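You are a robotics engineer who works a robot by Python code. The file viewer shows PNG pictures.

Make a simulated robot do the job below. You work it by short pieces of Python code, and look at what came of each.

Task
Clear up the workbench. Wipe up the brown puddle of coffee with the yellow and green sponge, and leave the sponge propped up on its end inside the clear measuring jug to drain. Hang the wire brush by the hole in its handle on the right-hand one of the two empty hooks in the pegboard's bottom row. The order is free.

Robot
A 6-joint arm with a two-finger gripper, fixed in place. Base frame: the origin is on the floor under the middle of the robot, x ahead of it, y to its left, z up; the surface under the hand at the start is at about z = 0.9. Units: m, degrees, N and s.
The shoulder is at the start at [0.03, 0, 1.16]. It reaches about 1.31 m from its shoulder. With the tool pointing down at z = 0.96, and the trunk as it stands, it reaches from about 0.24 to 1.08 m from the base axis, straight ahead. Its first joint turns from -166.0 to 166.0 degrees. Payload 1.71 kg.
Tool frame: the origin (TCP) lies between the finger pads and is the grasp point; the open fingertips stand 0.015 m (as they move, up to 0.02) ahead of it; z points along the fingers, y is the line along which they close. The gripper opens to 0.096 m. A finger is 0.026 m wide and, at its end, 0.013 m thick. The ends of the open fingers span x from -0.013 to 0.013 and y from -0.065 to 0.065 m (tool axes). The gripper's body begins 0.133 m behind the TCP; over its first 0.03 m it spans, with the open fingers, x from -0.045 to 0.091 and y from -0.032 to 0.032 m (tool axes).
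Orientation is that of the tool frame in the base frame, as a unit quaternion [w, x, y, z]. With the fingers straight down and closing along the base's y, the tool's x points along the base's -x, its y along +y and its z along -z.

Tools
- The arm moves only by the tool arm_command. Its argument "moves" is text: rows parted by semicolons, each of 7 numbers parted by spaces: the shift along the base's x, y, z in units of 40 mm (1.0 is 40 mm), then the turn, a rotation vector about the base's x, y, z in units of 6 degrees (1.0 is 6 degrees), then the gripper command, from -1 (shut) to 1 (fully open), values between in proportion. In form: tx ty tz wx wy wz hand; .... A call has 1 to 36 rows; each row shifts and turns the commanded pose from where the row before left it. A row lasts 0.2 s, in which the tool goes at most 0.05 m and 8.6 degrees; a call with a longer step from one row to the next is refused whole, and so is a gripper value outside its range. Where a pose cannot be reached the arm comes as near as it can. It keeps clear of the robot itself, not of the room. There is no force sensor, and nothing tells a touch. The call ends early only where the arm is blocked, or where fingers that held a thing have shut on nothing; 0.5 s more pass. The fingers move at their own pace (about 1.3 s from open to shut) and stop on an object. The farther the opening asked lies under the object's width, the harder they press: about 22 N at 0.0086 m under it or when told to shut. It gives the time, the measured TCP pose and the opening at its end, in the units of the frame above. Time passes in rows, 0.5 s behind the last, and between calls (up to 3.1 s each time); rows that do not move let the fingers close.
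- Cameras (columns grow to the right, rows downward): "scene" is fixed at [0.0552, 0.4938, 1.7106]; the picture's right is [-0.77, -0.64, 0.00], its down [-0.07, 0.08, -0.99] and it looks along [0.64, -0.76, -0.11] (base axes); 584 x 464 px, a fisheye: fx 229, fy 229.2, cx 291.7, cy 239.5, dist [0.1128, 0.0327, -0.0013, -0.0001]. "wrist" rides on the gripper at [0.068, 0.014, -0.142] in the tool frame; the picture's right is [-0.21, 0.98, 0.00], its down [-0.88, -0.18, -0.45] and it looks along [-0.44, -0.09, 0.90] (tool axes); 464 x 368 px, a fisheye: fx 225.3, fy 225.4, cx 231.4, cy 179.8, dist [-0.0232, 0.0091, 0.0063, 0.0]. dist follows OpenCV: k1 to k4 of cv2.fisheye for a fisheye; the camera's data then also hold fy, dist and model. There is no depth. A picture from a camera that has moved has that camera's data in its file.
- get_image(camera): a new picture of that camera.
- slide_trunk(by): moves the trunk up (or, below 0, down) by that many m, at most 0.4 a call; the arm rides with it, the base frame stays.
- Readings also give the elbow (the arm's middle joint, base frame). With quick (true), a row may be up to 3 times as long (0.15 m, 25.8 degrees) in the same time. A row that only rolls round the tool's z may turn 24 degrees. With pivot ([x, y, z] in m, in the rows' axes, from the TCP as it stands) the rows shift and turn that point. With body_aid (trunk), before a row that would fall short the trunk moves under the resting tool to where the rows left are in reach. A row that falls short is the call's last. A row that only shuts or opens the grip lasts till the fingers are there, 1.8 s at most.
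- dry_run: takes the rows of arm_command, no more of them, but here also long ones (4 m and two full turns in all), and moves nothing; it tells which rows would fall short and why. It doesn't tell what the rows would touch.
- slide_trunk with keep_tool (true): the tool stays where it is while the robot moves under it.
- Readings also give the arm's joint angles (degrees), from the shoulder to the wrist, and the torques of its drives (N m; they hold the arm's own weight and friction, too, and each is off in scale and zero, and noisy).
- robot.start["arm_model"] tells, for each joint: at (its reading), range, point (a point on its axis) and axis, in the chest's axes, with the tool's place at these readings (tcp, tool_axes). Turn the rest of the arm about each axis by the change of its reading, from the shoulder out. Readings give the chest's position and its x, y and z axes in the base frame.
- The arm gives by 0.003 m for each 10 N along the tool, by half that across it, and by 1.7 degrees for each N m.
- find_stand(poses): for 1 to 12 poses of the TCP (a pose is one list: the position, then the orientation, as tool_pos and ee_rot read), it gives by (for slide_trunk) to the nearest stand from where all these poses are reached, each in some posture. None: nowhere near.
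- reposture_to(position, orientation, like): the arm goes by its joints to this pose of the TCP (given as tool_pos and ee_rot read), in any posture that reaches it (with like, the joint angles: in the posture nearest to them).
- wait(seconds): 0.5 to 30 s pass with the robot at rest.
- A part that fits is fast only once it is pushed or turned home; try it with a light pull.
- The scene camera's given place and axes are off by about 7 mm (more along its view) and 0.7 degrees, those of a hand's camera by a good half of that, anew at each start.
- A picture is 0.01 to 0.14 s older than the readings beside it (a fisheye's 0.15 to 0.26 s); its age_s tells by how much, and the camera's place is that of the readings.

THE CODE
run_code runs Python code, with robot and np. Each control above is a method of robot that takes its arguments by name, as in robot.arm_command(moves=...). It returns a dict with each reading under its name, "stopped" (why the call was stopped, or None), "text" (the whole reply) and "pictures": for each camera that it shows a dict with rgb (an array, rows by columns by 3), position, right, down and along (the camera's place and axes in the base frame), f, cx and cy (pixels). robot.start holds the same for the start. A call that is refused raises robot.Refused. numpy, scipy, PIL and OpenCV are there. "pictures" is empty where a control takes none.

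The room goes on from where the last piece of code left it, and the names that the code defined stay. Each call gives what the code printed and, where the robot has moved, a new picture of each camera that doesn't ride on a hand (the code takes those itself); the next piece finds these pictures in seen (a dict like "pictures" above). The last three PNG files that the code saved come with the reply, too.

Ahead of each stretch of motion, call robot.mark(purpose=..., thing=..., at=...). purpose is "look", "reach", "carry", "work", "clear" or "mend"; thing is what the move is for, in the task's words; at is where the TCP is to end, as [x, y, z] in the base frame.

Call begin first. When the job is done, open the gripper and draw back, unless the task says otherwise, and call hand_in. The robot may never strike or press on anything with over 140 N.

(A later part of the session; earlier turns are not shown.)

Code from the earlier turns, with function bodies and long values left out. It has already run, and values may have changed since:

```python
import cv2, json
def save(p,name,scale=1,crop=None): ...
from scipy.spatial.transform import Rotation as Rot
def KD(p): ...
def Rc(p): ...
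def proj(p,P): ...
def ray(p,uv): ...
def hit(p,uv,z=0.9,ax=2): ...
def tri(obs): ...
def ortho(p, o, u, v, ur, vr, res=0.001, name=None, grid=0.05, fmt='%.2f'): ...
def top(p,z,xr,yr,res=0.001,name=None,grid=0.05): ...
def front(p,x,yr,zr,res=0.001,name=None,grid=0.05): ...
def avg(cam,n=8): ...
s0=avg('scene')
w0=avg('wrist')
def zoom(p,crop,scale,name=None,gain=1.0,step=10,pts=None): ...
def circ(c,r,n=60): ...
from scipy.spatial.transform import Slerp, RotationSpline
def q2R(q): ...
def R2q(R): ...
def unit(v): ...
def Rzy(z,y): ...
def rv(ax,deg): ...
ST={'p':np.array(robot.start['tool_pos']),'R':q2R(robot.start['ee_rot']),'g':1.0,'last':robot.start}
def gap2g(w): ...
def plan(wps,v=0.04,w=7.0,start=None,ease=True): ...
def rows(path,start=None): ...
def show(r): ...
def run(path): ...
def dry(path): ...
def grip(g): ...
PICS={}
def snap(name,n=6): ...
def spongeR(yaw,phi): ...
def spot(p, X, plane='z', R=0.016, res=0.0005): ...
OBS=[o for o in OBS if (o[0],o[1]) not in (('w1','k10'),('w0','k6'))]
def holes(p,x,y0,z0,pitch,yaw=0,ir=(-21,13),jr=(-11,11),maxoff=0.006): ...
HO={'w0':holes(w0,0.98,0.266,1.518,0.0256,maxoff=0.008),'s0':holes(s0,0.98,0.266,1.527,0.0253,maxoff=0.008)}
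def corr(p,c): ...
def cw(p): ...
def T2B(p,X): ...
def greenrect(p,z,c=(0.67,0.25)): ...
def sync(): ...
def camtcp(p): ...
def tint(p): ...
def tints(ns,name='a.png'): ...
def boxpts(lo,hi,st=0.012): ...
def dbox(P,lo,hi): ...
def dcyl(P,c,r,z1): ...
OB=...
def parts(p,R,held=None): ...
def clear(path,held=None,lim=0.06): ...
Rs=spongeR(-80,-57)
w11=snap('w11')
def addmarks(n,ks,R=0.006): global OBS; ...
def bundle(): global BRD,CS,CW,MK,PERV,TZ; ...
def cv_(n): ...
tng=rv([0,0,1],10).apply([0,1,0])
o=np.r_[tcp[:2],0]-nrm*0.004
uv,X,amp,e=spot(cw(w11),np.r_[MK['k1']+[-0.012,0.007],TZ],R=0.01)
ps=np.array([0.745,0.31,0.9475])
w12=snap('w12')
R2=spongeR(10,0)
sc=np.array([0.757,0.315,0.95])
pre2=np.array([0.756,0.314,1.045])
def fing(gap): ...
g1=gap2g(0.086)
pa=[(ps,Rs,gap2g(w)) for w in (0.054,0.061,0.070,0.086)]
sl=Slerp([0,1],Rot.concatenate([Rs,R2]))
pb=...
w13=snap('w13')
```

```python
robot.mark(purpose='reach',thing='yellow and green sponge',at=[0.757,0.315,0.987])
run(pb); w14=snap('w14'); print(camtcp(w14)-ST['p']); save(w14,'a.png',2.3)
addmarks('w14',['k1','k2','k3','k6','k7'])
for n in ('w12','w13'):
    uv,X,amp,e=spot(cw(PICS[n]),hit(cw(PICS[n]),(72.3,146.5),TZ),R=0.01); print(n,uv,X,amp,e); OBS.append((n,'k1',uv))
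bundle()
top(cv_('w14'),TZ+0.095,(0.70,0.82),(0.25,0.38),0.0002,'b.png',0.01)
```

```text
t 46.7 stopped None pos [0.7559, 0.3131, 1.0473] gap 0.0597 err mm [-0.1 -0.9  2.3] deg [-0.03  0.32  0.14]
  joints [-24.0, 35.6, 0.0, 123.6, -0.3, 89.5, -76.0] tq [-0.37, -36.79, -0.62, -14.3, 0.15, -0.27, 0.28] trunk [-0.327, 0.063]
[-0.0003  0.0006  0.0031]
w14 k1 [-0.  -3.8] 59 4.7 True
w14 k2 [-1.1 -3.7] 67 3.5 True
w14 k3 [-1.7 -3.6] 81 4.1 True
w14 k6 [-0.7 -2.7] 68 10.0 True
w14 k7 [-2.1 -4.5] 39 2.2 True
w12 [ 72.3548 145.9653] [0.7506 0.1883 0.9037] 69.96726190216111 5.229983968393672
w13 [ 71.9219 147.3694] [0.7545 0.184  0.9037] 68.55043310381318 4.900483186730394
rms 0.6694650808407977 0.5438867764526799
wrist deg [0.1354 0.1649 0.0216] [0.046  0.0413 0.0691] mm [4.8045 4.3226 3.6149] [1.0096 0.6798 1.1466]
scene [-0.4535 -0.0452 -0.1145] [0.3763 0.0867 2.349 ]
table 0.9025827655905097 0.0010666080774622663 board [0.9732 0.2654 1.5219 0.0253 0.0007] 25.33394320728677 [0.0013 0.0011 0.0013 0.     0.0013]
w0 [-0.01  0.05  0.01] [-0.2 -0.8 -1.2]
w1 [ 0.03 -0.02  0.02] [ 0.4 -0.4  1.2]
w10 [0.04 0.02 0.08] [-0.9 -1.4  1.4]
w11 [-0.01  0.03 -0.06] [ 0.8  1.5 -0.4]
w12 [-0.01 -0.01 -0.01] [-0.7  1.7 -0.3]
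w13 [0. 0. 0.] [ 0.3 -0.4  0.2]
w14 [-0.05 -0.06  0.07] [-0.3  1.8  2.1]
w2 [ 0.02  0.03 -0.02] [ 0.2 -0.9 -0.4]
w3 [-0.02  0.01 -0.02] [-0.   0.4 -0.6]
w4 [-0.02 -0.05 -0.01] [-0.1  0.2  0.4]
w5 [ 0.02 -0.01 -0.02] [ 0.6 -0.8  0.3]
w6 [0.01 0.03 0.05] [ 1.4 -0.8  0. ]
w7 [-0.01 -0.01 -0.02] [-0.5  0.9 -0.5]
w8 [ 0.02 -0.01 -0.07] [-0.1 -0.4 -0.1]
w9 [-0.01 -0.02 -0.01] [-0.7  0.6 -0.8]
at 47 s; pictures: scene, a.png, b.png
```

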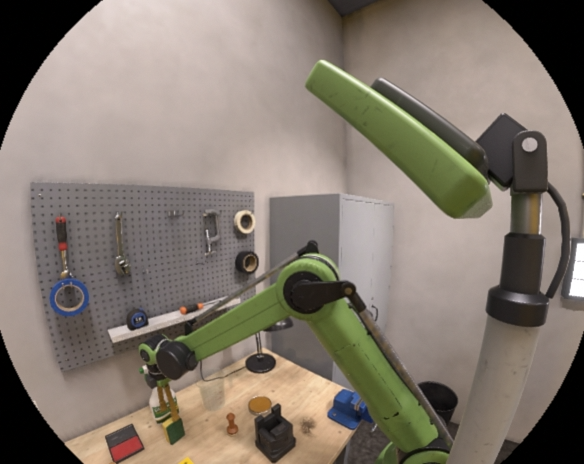

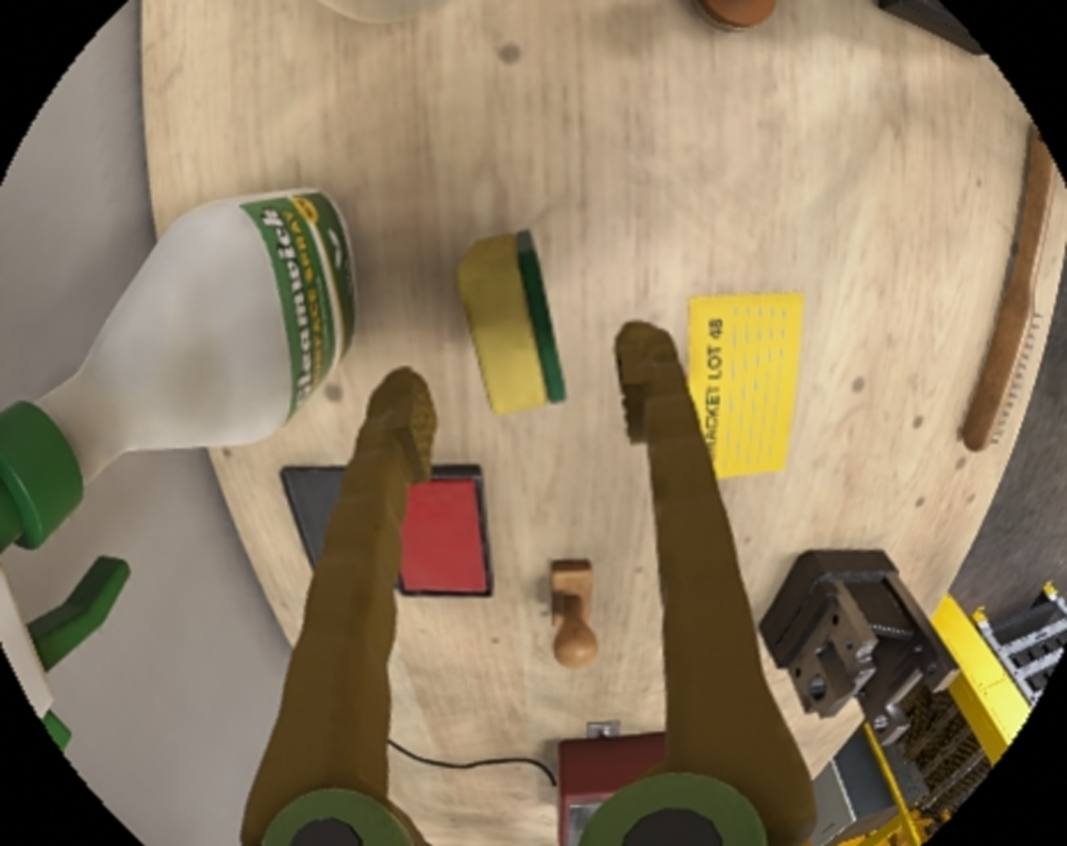

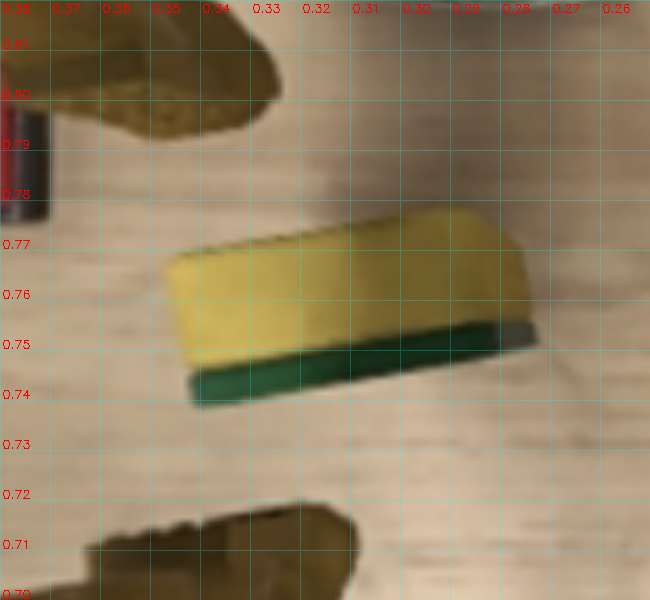

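```python
ST['p']=ST['p']+np.array([0.0005,0.0006,0.0025])
def jugpts(c,r0,r1,h): return np.vstack([circ([*c,TZ+0.003],r0,50),circ([*c,TZ+h],r1,70),circ([*c,TZ+h/2],(r0+r1)/2,50)])
J=((0.822,0.107),0.046,0.053,0.147)
def jv(J):
    P=jugpts(*J)
    a=zoom(cv_('w13'),(0,150,130,320),5,None,2,pts=P); b=zoom(cv_('w2'),(10,0,140,170),5,None,2,pts=P); save(np.hstack([a,b]),'a.png')
    a=zoom(cv_('w1'),(60,115,170,235),6,None,3,pts=P); b=zoom(cv_('w0'),(245,135,300,195),12,None,3,pts=P); save(np.hstack([a,b]),'b.png')
jv(J)
```

```text
at 47 s; pictures: a.png, b.png
```

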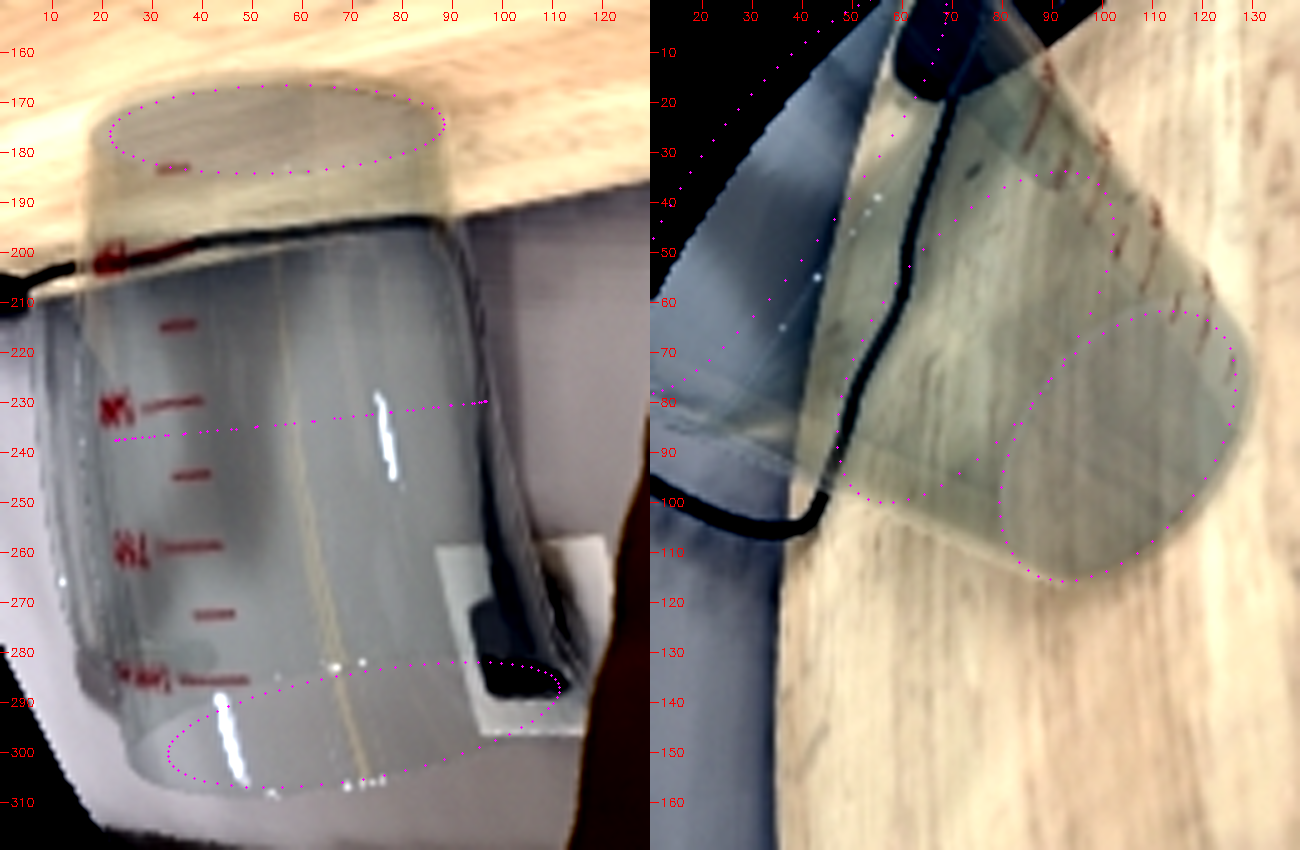

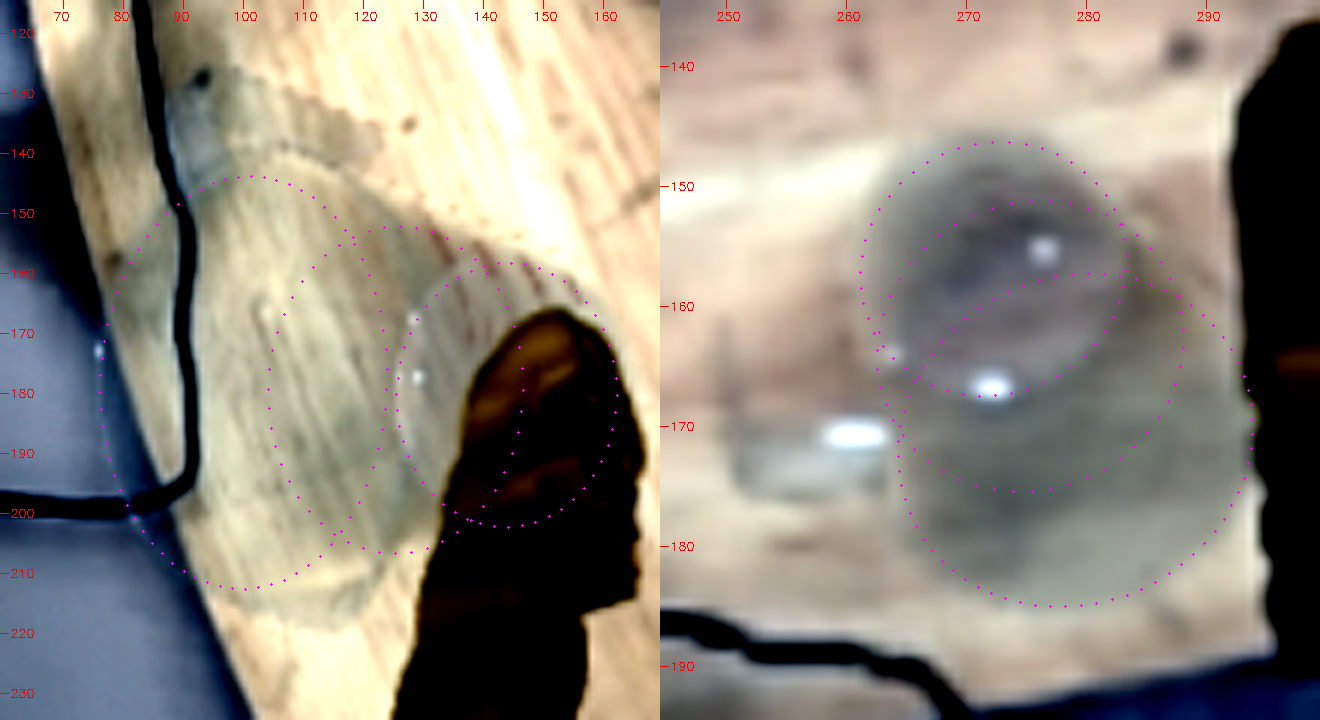

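```python
zoom(w0,(205,195,410,280),5.5,'a.png'); zoom(s0,(100,285,250,355),7.5,'b.png'); zoom(s0,(245,120,330,260),7,'c.png')
```

```text
at 47 s; pictures: a.png, b.png, c.png
```

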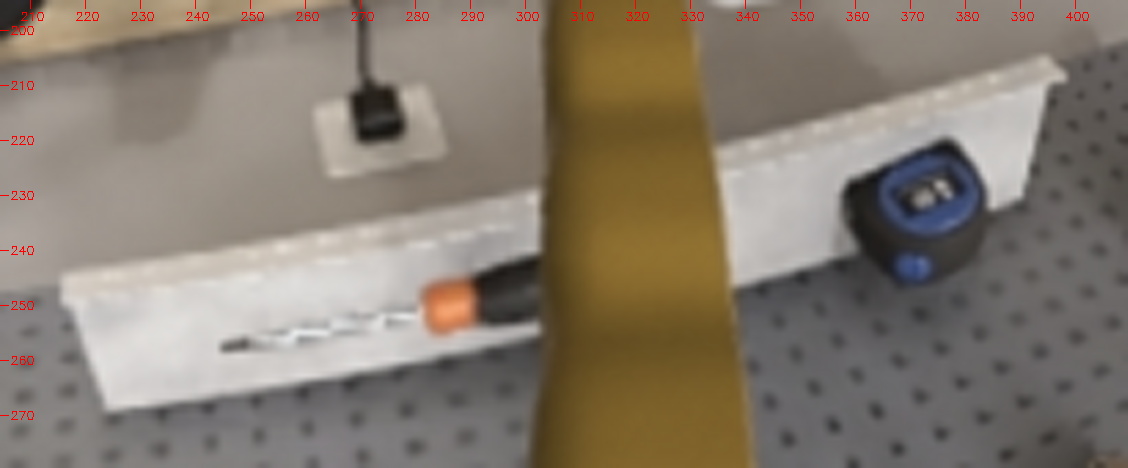

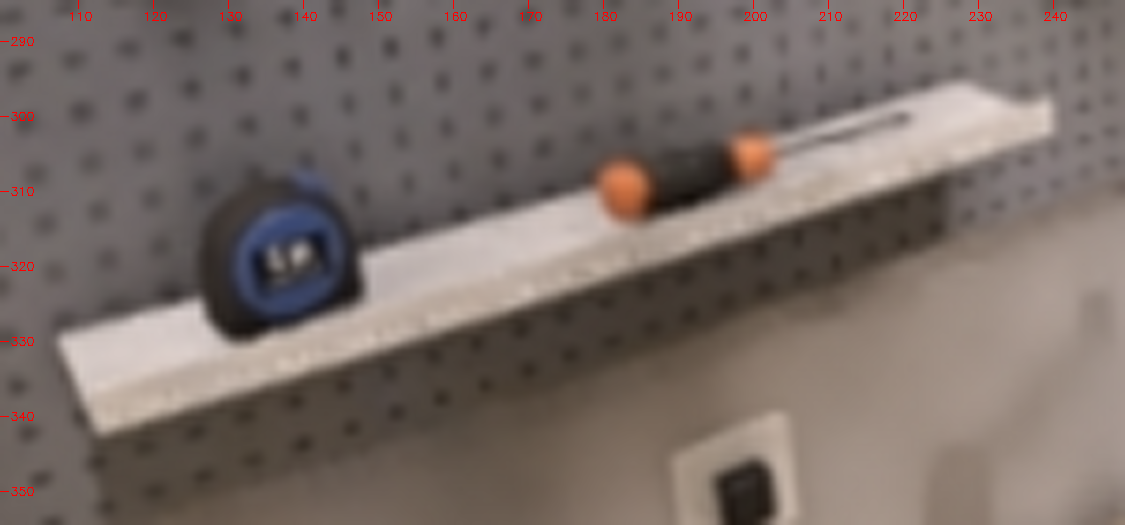

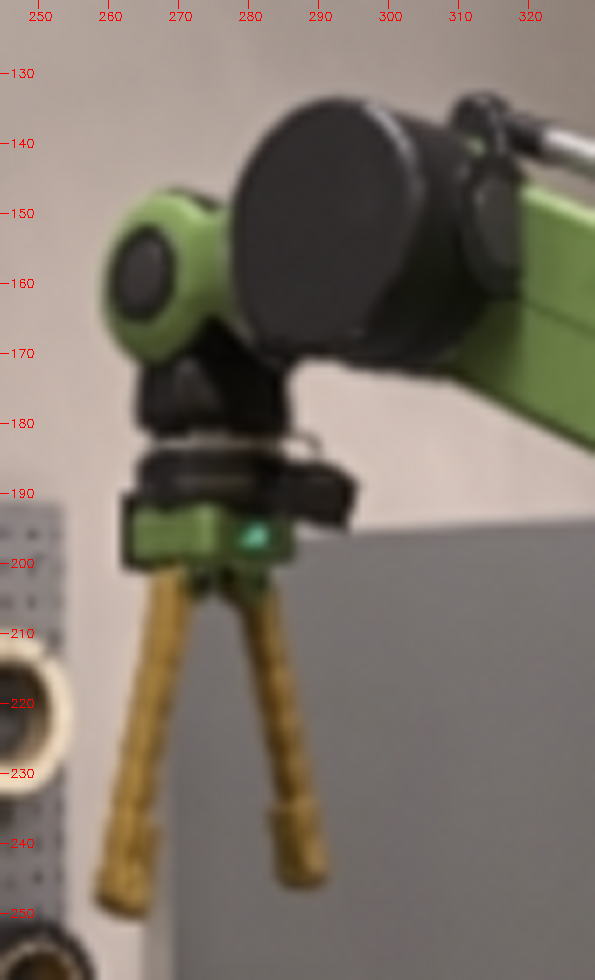

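```python
A,B=cv_('w0'),cv_('s0')
for nm,a,b in [('lip top R',(215.3,249.5),(239.8,297.3)),('lip bot R',(215.8,244.3),(240,302.2)),('back R',(223.7,269.3),(228,295)),('lip top L',(398.8,208.3),(111.3,336.5)),('lip bot L',(394.7,204.3),(112.7,342.7)),('back L',(390.4,230.7),(107,329.3)),('tape button',(370.3,243),(140.5,308.3)),('tape label',(373.5,229.5),(138.3,318.8)),('screwdr',(286,250),(199.7,305.3))]:
    print(nm,*tri([(A,a),(B,b)]))
OB['shelf']=lambda P:dbox(P,(0.874,-0.125,1.305),(0.98,0.43,1.332))
OB.pop('sponge'); 
pg2=np.array([0.7595,0.3145,0.982]); JC=np.array([0.8195,0.104])
Rj=spongeR(0,0); Rjt=rv([0,1,0],-12)*Rj; print(Rjt.apply([0,0,1]))
SPG2=boxpts((-0.033,-0.015,-0.016),(0.033,0.015,0.080))
g2=gap2g(0.021)
above=np.array([JC[0]-0.014,JC[1],1.155])
pc=plan([([0.76,0.305,1.03],R2),([0.775,0.235,1.15],rv([0,1,0],-8)*spongeR(4,0)),(above,Rjt)],v=0.03,start=(pg2,R2,g2))
clear(pc,SPG2); r=dry([(pg2,R2)]+pc+[(np.r_[JC,0.985],Rj)])
```

```text
lip top R [ 0.8736 -0.1171  1.3288] [[0.2, 0.2], [0.2, 0.1]]
lip bot R [ 0.8772 -0.1186  1.3035] [[0.0, 0.0], [0.0, 0.0]]
back R [ 0.9708 -0.1177  1.3149] [[0.2, 0.2], [0.1, 0.1]]
lip top L [0.8755 0.4211 1.3272] [[-0.0, -0.0], [-0.0, -0.0]]
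lip bot L [0.8757 0.4209 1.3043] [[-0.0, -0.0], [-0.0, -0.0]]
back L [0.9735 0.4218 1.3128] [[0.1, 0.1], [0.1, 0.1]]
tape button [0.9286 0.3    1.3756] [[0.5, 0.6], [0.4, 0.5]]
tape label [0.9052 0.3191 1.3495] [[0.2, 0.2], [0.1, 0.2]]
screwdr [0.9186 0.0644 1.3288] [[0.1, 0.1], [0.1, 0.1]]
[ 0.2079  0.     -0.9781]
{('body', 'spray'): (0.05, 0), ('wrist', 'shelf'): (0.057, 1), ('held', 'table'): (0.012, 0), ('held', 'jug'): (0.017, 8), ('held', 'spray'): (0.048, 8)}
every row is in reach
at 47 s; pictures: scene
```

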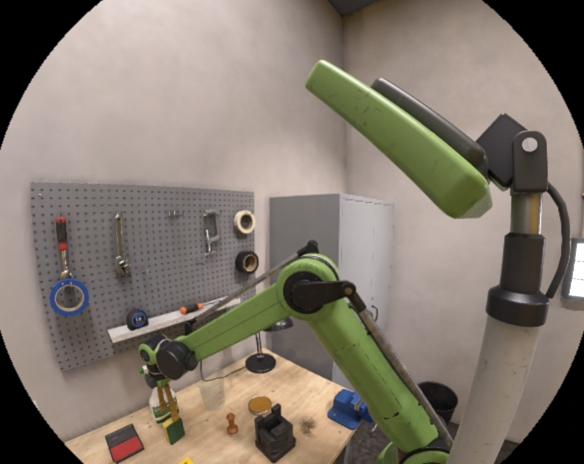

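```python
robot.mark(purpose='reach',thing='yellow and green sponge',at=pg2.tolist())
run(plan([(pg2,R2,gap2g(0.052))],v=0.022)+[(pg2,R2,g2)])
w15=snap('w15'); print(camtcp(w15)-ST['p']); save(w15,'a.png',2)
```

```text
t 48.7 stopped None pos [0.7594, 0.3152, 0.9812] gap 0.0234 err mm [-0.1  0.7 -0.8] deg [-0.34  0.13  0.14]
  joints [-24.1, 40.4, 0.0, 129.7, -0.7, 89.5, -76.0] tq [-0.21, -38.23, -0.75, -13.27, 0.07, -0.17, 0.27] trunk [-0.327, 0.063]
[0.0003 0.002  0.0004]
at 49 s; pictures: scene, a.png
```

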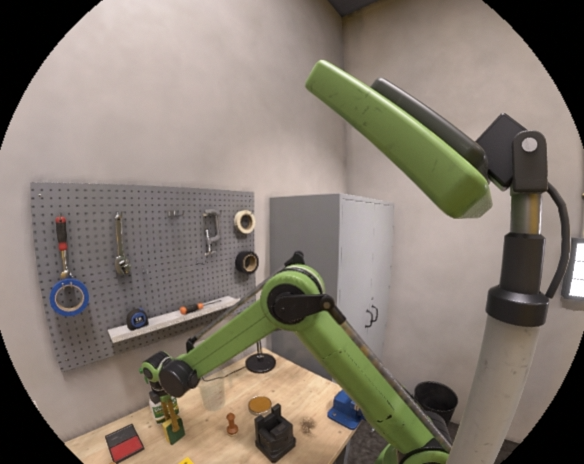

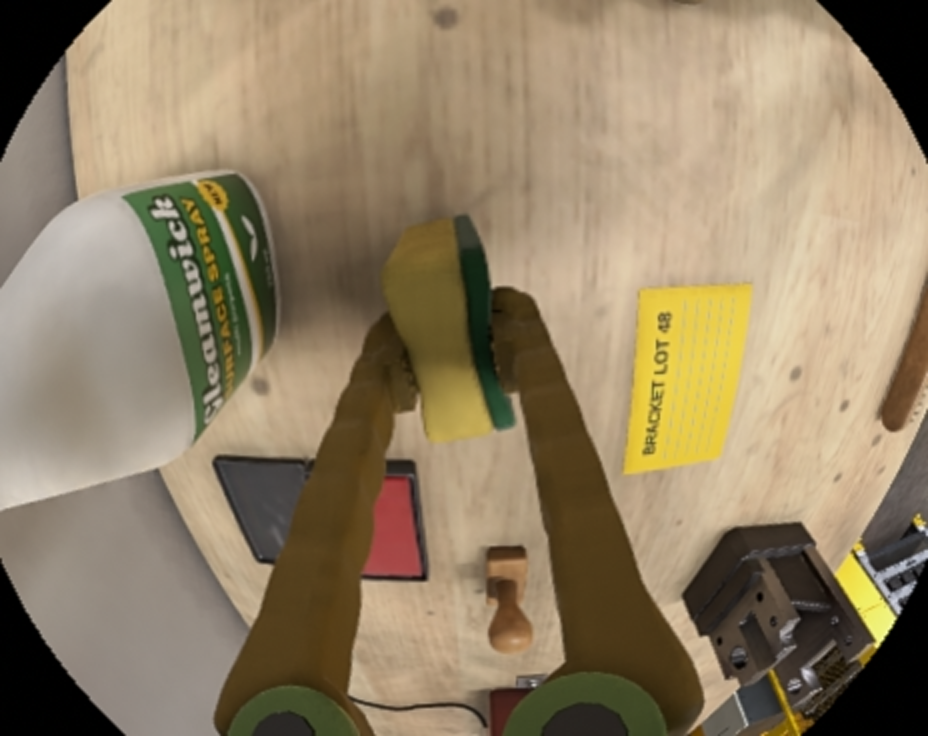

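```python
robot.mark(purpose='carry',thing='yellow and green sponge',at=[JC[0],JC[1],0.985])
run(pc); w16=snap('w16'); print(camtcp(w16)-ST['p'])
J=(JC,0.049,0.057,0.147)
zoom(cw(w16),(90,40,370,300),4,'a.png',1.5,20,pts=jugpts(*J)); save(w16,'b.png',2)
```

```text
t 51.6 stopped None pos [0.8071, 0.1052, 1.154] gap 0.023 err mm [ 1.6  1.2 -1. ] deg [-0.25  0.39  0.06]
  joints [-8.6, 23.5, 0.0, 116.5, -2.1, 77.6, -81.2] tq [0.27, -31.43, -0.51, -15.61, 0.05, -0.41, 0.25] trunk [-0.327, 0.063]
[ 0.0003  0.0032 -0.0011]
at 52 s; pictures: scene, a.png, b.png
```

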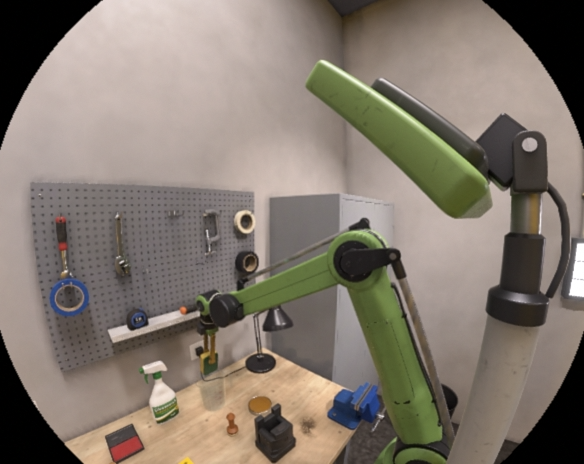

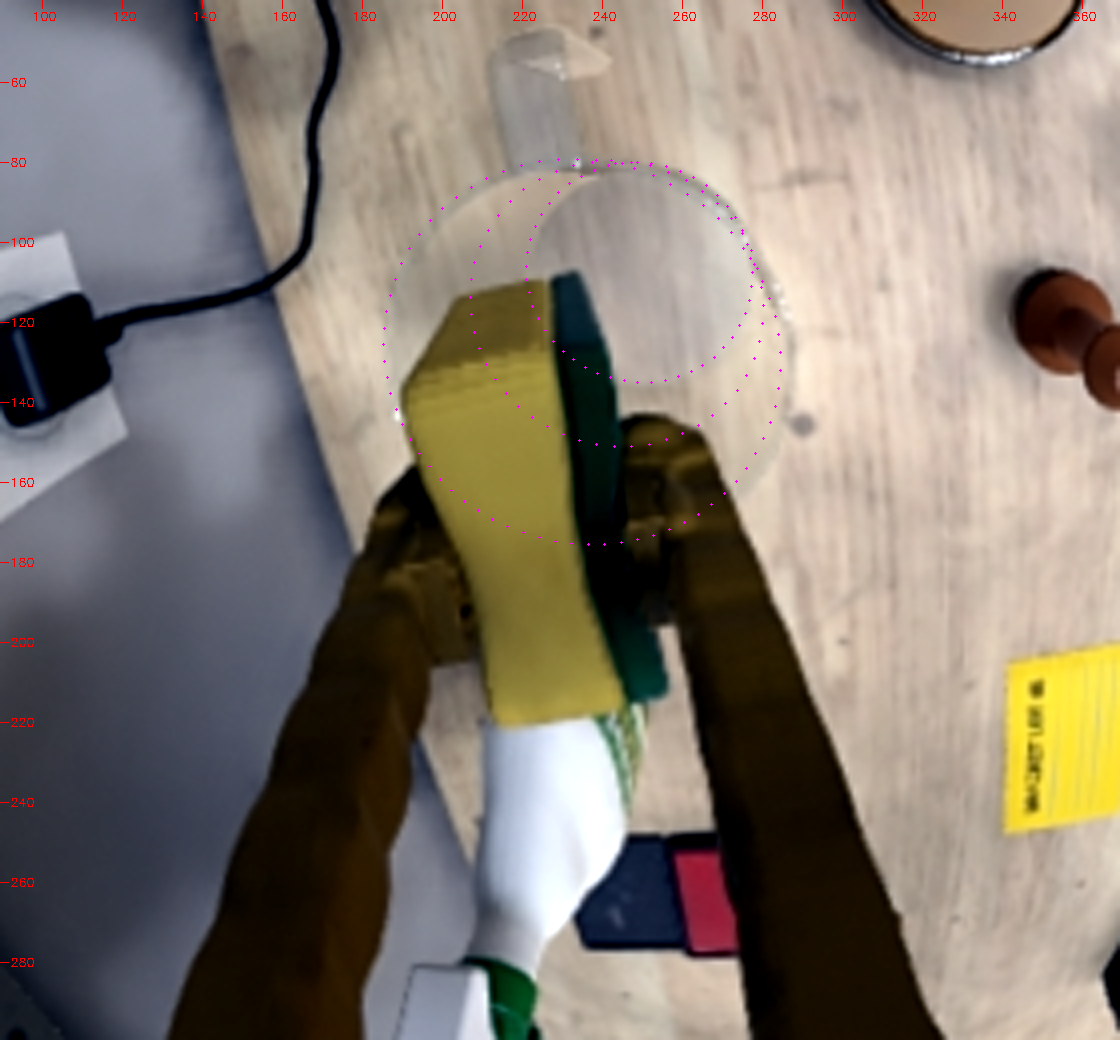

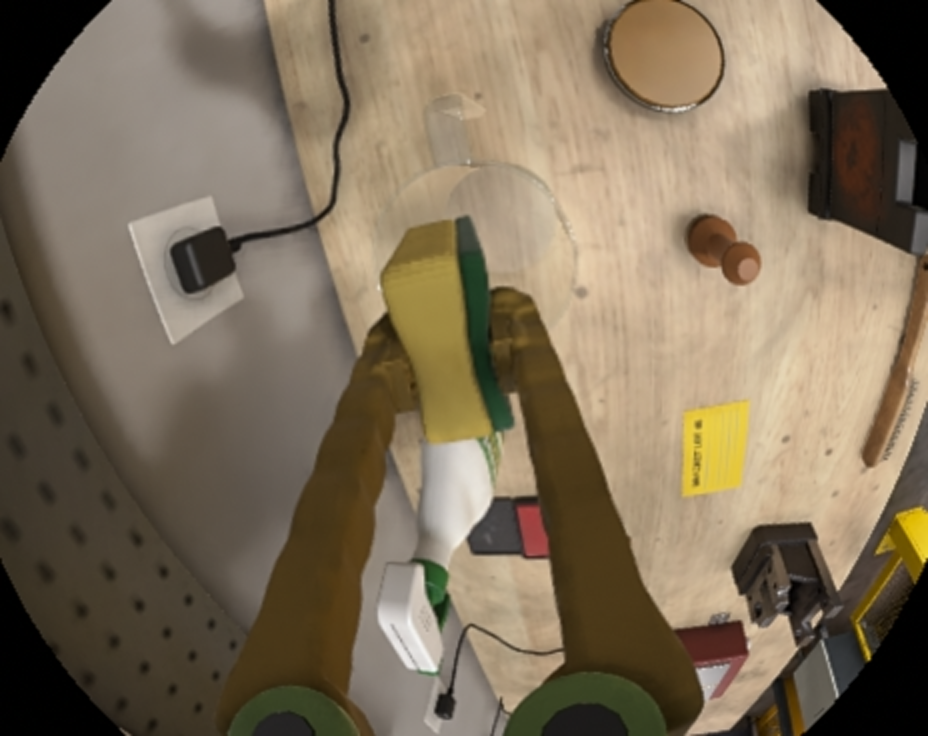

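```python
pj=np.array([0.816,0.105,0.9845])
robot.mark(purpose='carry',thing='yellow and green sponge',at=pj.tolist())
p1=plan([([0.808,0.104,1.08],rv([0,1,0],-8)*Rj),([0.814,0.105,1.005],rv([0,1,0],-2)*Rj)],v=0.025)
p2=plan([(pj,Rj)],v=0.007,start=p1[-1],ease=False)
clear(p1+p2)
run(p1+p2); w17=snap('w17'); print(camtcp(w17)-ST['p'])
save(np.hstack([w16['rgb'][80:260,150:310],w17['rgb'][80:260,150:310]]),'a.png',4); save(w17,'b.png',2)
s3=avg('scene'); zoom(corr(s3,CS),(170,350,260,430),10,'c.png',1.3,pts=jugpts(*J))
```

```text
{('wrist', 'shelf'): (0.023, 6)}
t 54.3 stopped None pos [0.8168, 0.1055, 0.9841] gap 0.023 err mm [ 0.8  0.5 -0.4] deg [-0.16  0.16  0.  ]
  joints [-7.8, 39.9, 0.0, 129.7, -0.2, 89.2, -82.2] tq [0.13, -37.91, -0.72, -12.53, 0.16, -0.23, 0.22] trunk [-0.327, 0.063]
[-0.0002 -0.0004  0.0003]
at 54 s; pictures: scene, a.png, b.png, c.png
```

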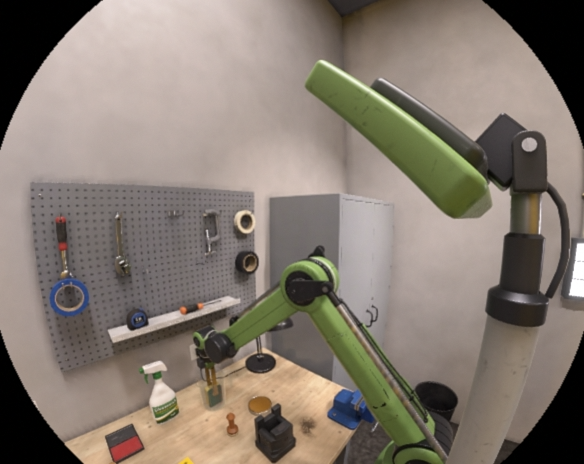

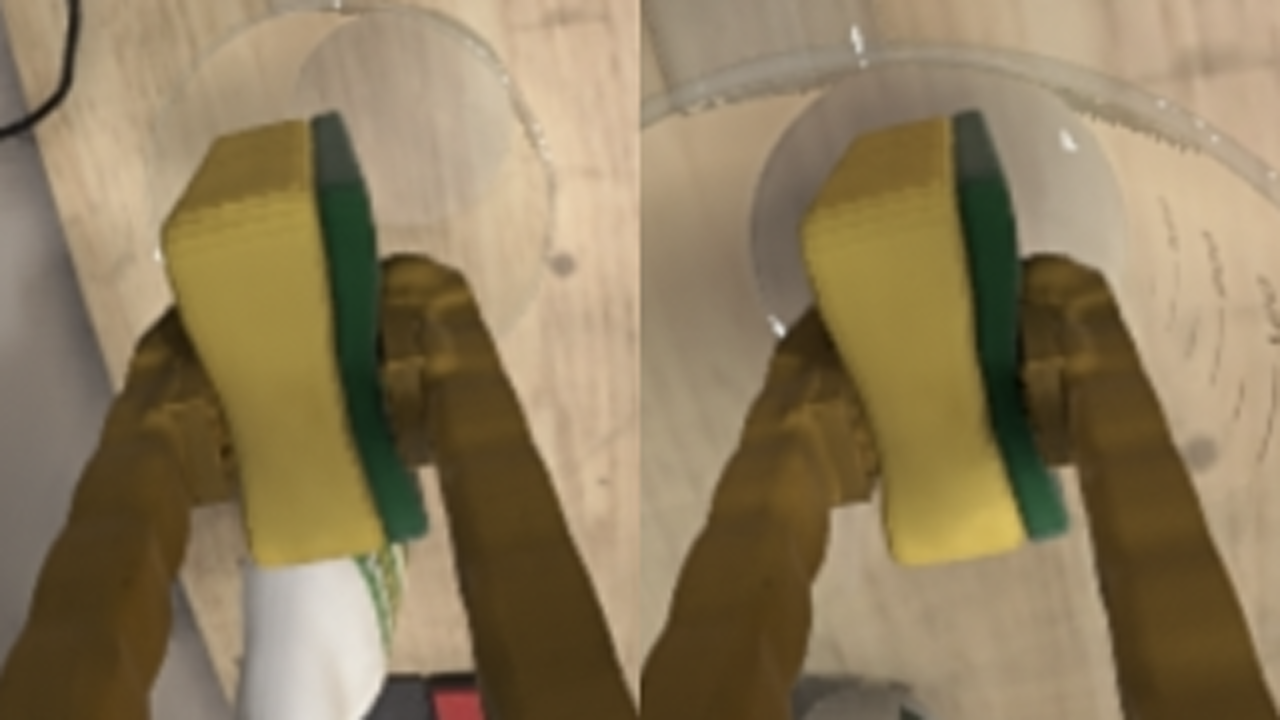

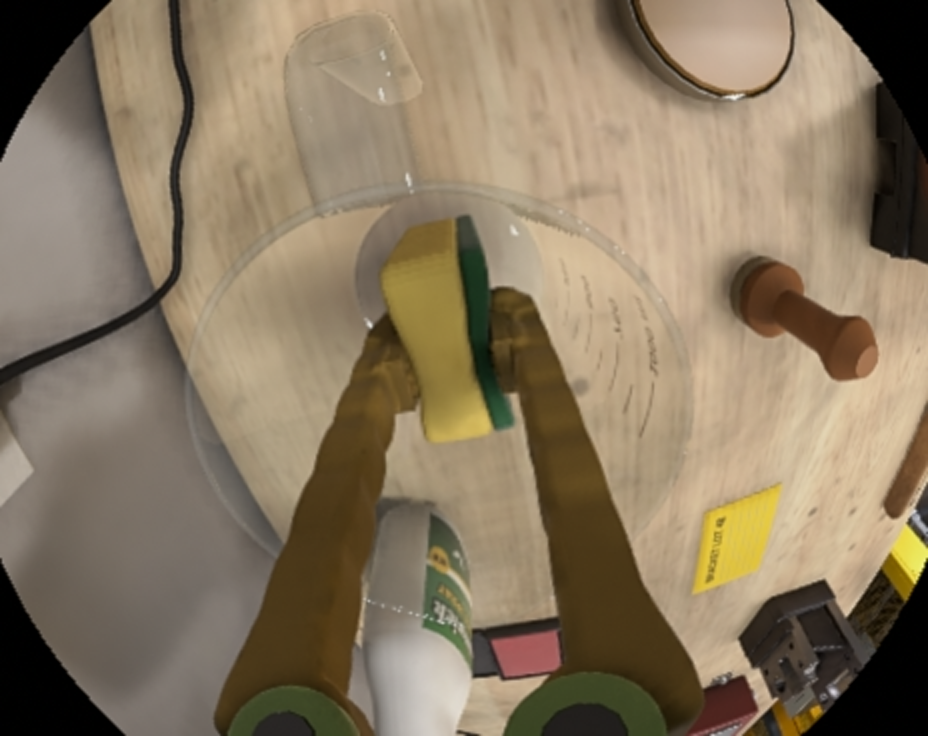

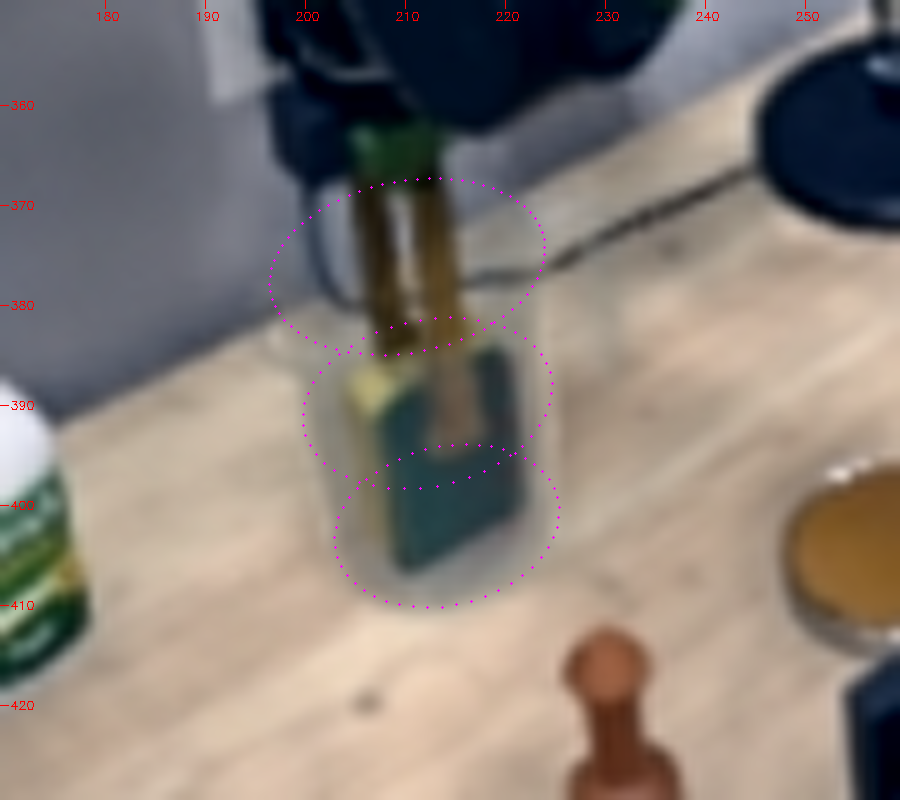

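```python
def darkc(p,uv,r=5):
    g=np.asarray(p['rgb'],float)[...,0]; u,v=int(round(uv[0])),int(round(uv[1]))
    s=g[v-3:v+4,u-3:u+4]; k=np.unravel_index(s.argmin(),s.shape); u+=k[1]-3; v+=k[0]-3
    s=cv2.resize(g[v-r:v+r+1,u-r:u+r+1],None,fx=8,fy=8,interpolation=cv2.INTER_CUBIC)
    th=(g[v,u]+np.percentile(s,40))/2; n,l=cv2.connectedComponents((s<th).astype(np.uint8)); m=l==l[r*8+4,r*8+4]
    yy,xx=np.nonzero(m); return np.array([(xx.mean()+0.5)/8-0.5+u-r,(yy.mean()+0.5)/8-0.5+v-r])
ho={'w1':(351.7,100),'w2':(400,45.7),'w3':(438.3,44.5),'w4':(438.5,45),'w5':(333.5,78.5),'w6':(450,89),'w7':(330,73),'w8':(441,87.5),'w9':(331,73),'w10':(450,91.5)}
ho={n:darkc(PICS[n],uv) for n,uv in ho.items()}
HOLE,e=tri([(cv_(n),uv) for n,uv in ho.items()]); print(HOLE,e)
bu=rv([0,0,1],-4.3).apply([0,1,0])
ims=[ortho(cv_(n),np.r_[HOLE[:2],0],bu,[0,0,1],(-0.03,0.27),(0.95,0.89),0.00025,None,0.01) for n in ('w1','w2','w8','w14','w5')]
save(np.vstack(ims),'a.png')
ims=[ortho(cv_(n),np.r_[HOLE[:2],0],bu,[0,0,1],(-0.02,0.02),(0.94,0.895),0.0001,None,0.005,'%.3f') for n in ('w2','w4','w8','w10','w5','w9')]
save(np.vstack([np.hstack(ims[:3]),np.hstack(ims[3:])]),'b.png')
ims=[ortho(cv_(n),np.r_[HOLE[:2],0.918],bu,np.cross(bu,[0,0,1]),(-0.03,0.27),(0.025,-0.055),0.00025,None,0.01) for n in ('w0','w5','w9','w1')]
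save(np.vstack(ims),'c.png')
```

```text
[0.3756 0.1746 0.9184] [[0.3, -0.0], [0.1, -0.1], [-0.0, 0.2], [-0.2, 0.3], [0.4, 0.6], [-0.1, 0.1], [0.0, -0.9], [0.1, 0.2], [-1.0, -0.9], [-0.1, 0.1]]
at 54 s; pictures: a.png, b.png, c.png
```

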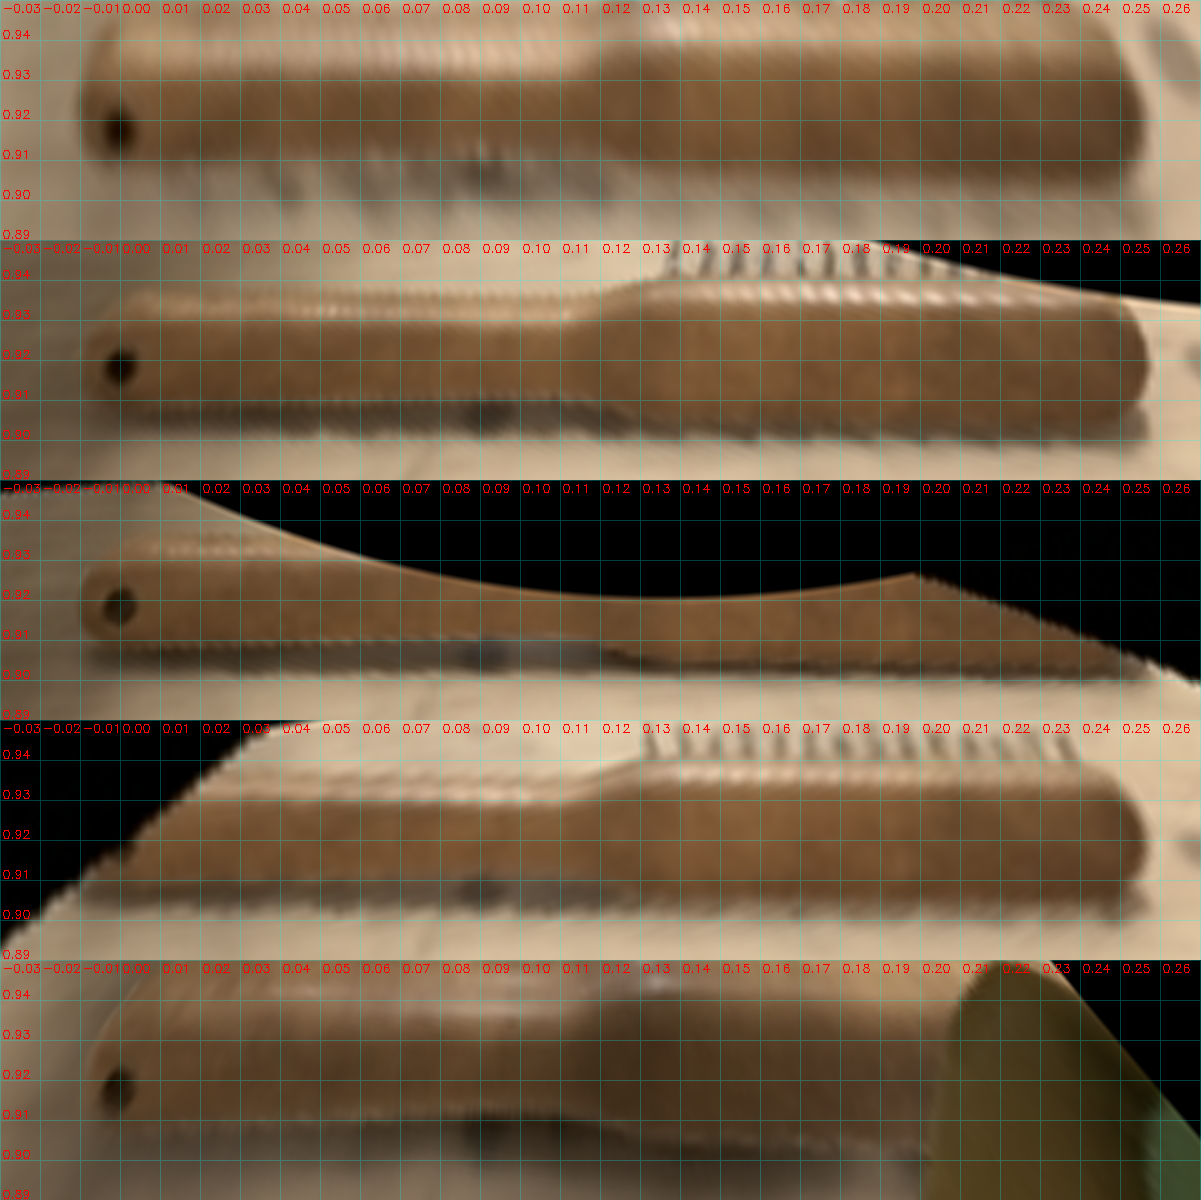

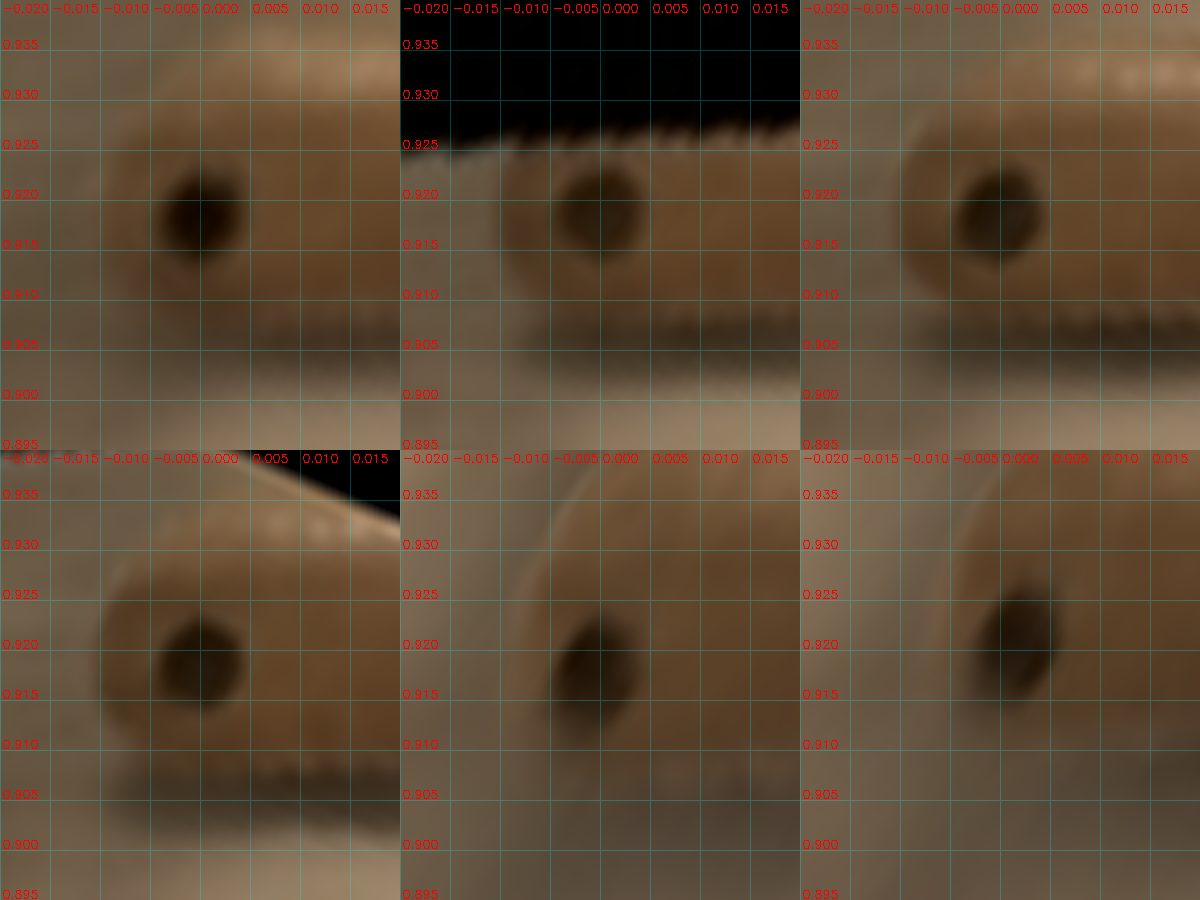

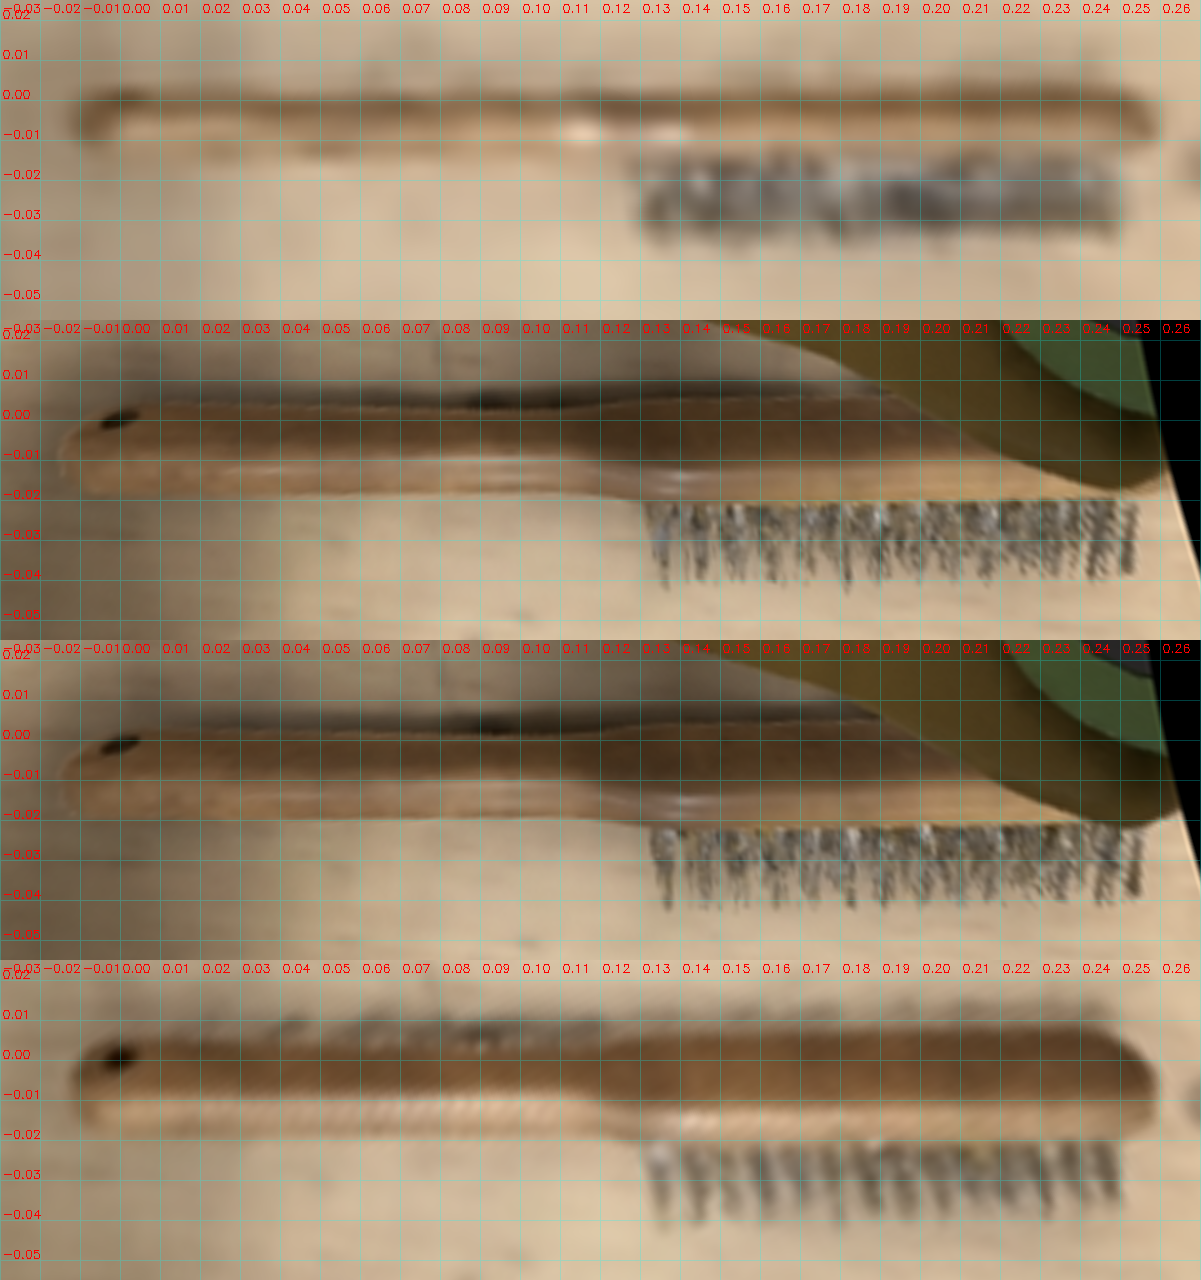

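```python
def side(p,y,xr,zr,res,name=None,grid=0.01,gain=1):
    q=dict(p)
    if gain!=1: q['rgb']=np.clip((np.asarray(p['rgb'],float)-112)*gain+125,0,255).astype(np.uint8)
    return ortho(q,[0,y,0],[1,0,0],[0,0,1],xr,(zr[1],zr[0]),res,name,grid)
YH=BRD[1]-9*BRD[3]; print(YH,BRD)
ims=[side(cv_('w0'),BRD[1],(0.88,1.0),(1.46,1.55),0.0002,gain=2.5),side(cv_('s0'),YH,(0.88,1.0),(1.46,1.55),0.0002,gain=3),side(cv_('s0'),BRD[1],(0.88,1.0),(1.46,1.55),0.0002,gain=3),side(corr(s3,CS),YH,(0.88,1.0),(1.46,1.55),0.0002,gain=3)]
save(np.vstack([np.hstack(ims[:2]),np.hstack(ims[2:])]),'a.png')
save(np.hstack([zoom(w0,(365,272,395,306),20,None,2.5,5),zoom(w0,(275,296,305,330),20,None,2.5,5)]),'b.png')
```

```text
0.03743267678038281 [0.9732 0.2654 1.5219 0.0253 0.0007]
at 54 s; pictures: a.png, b.png
```

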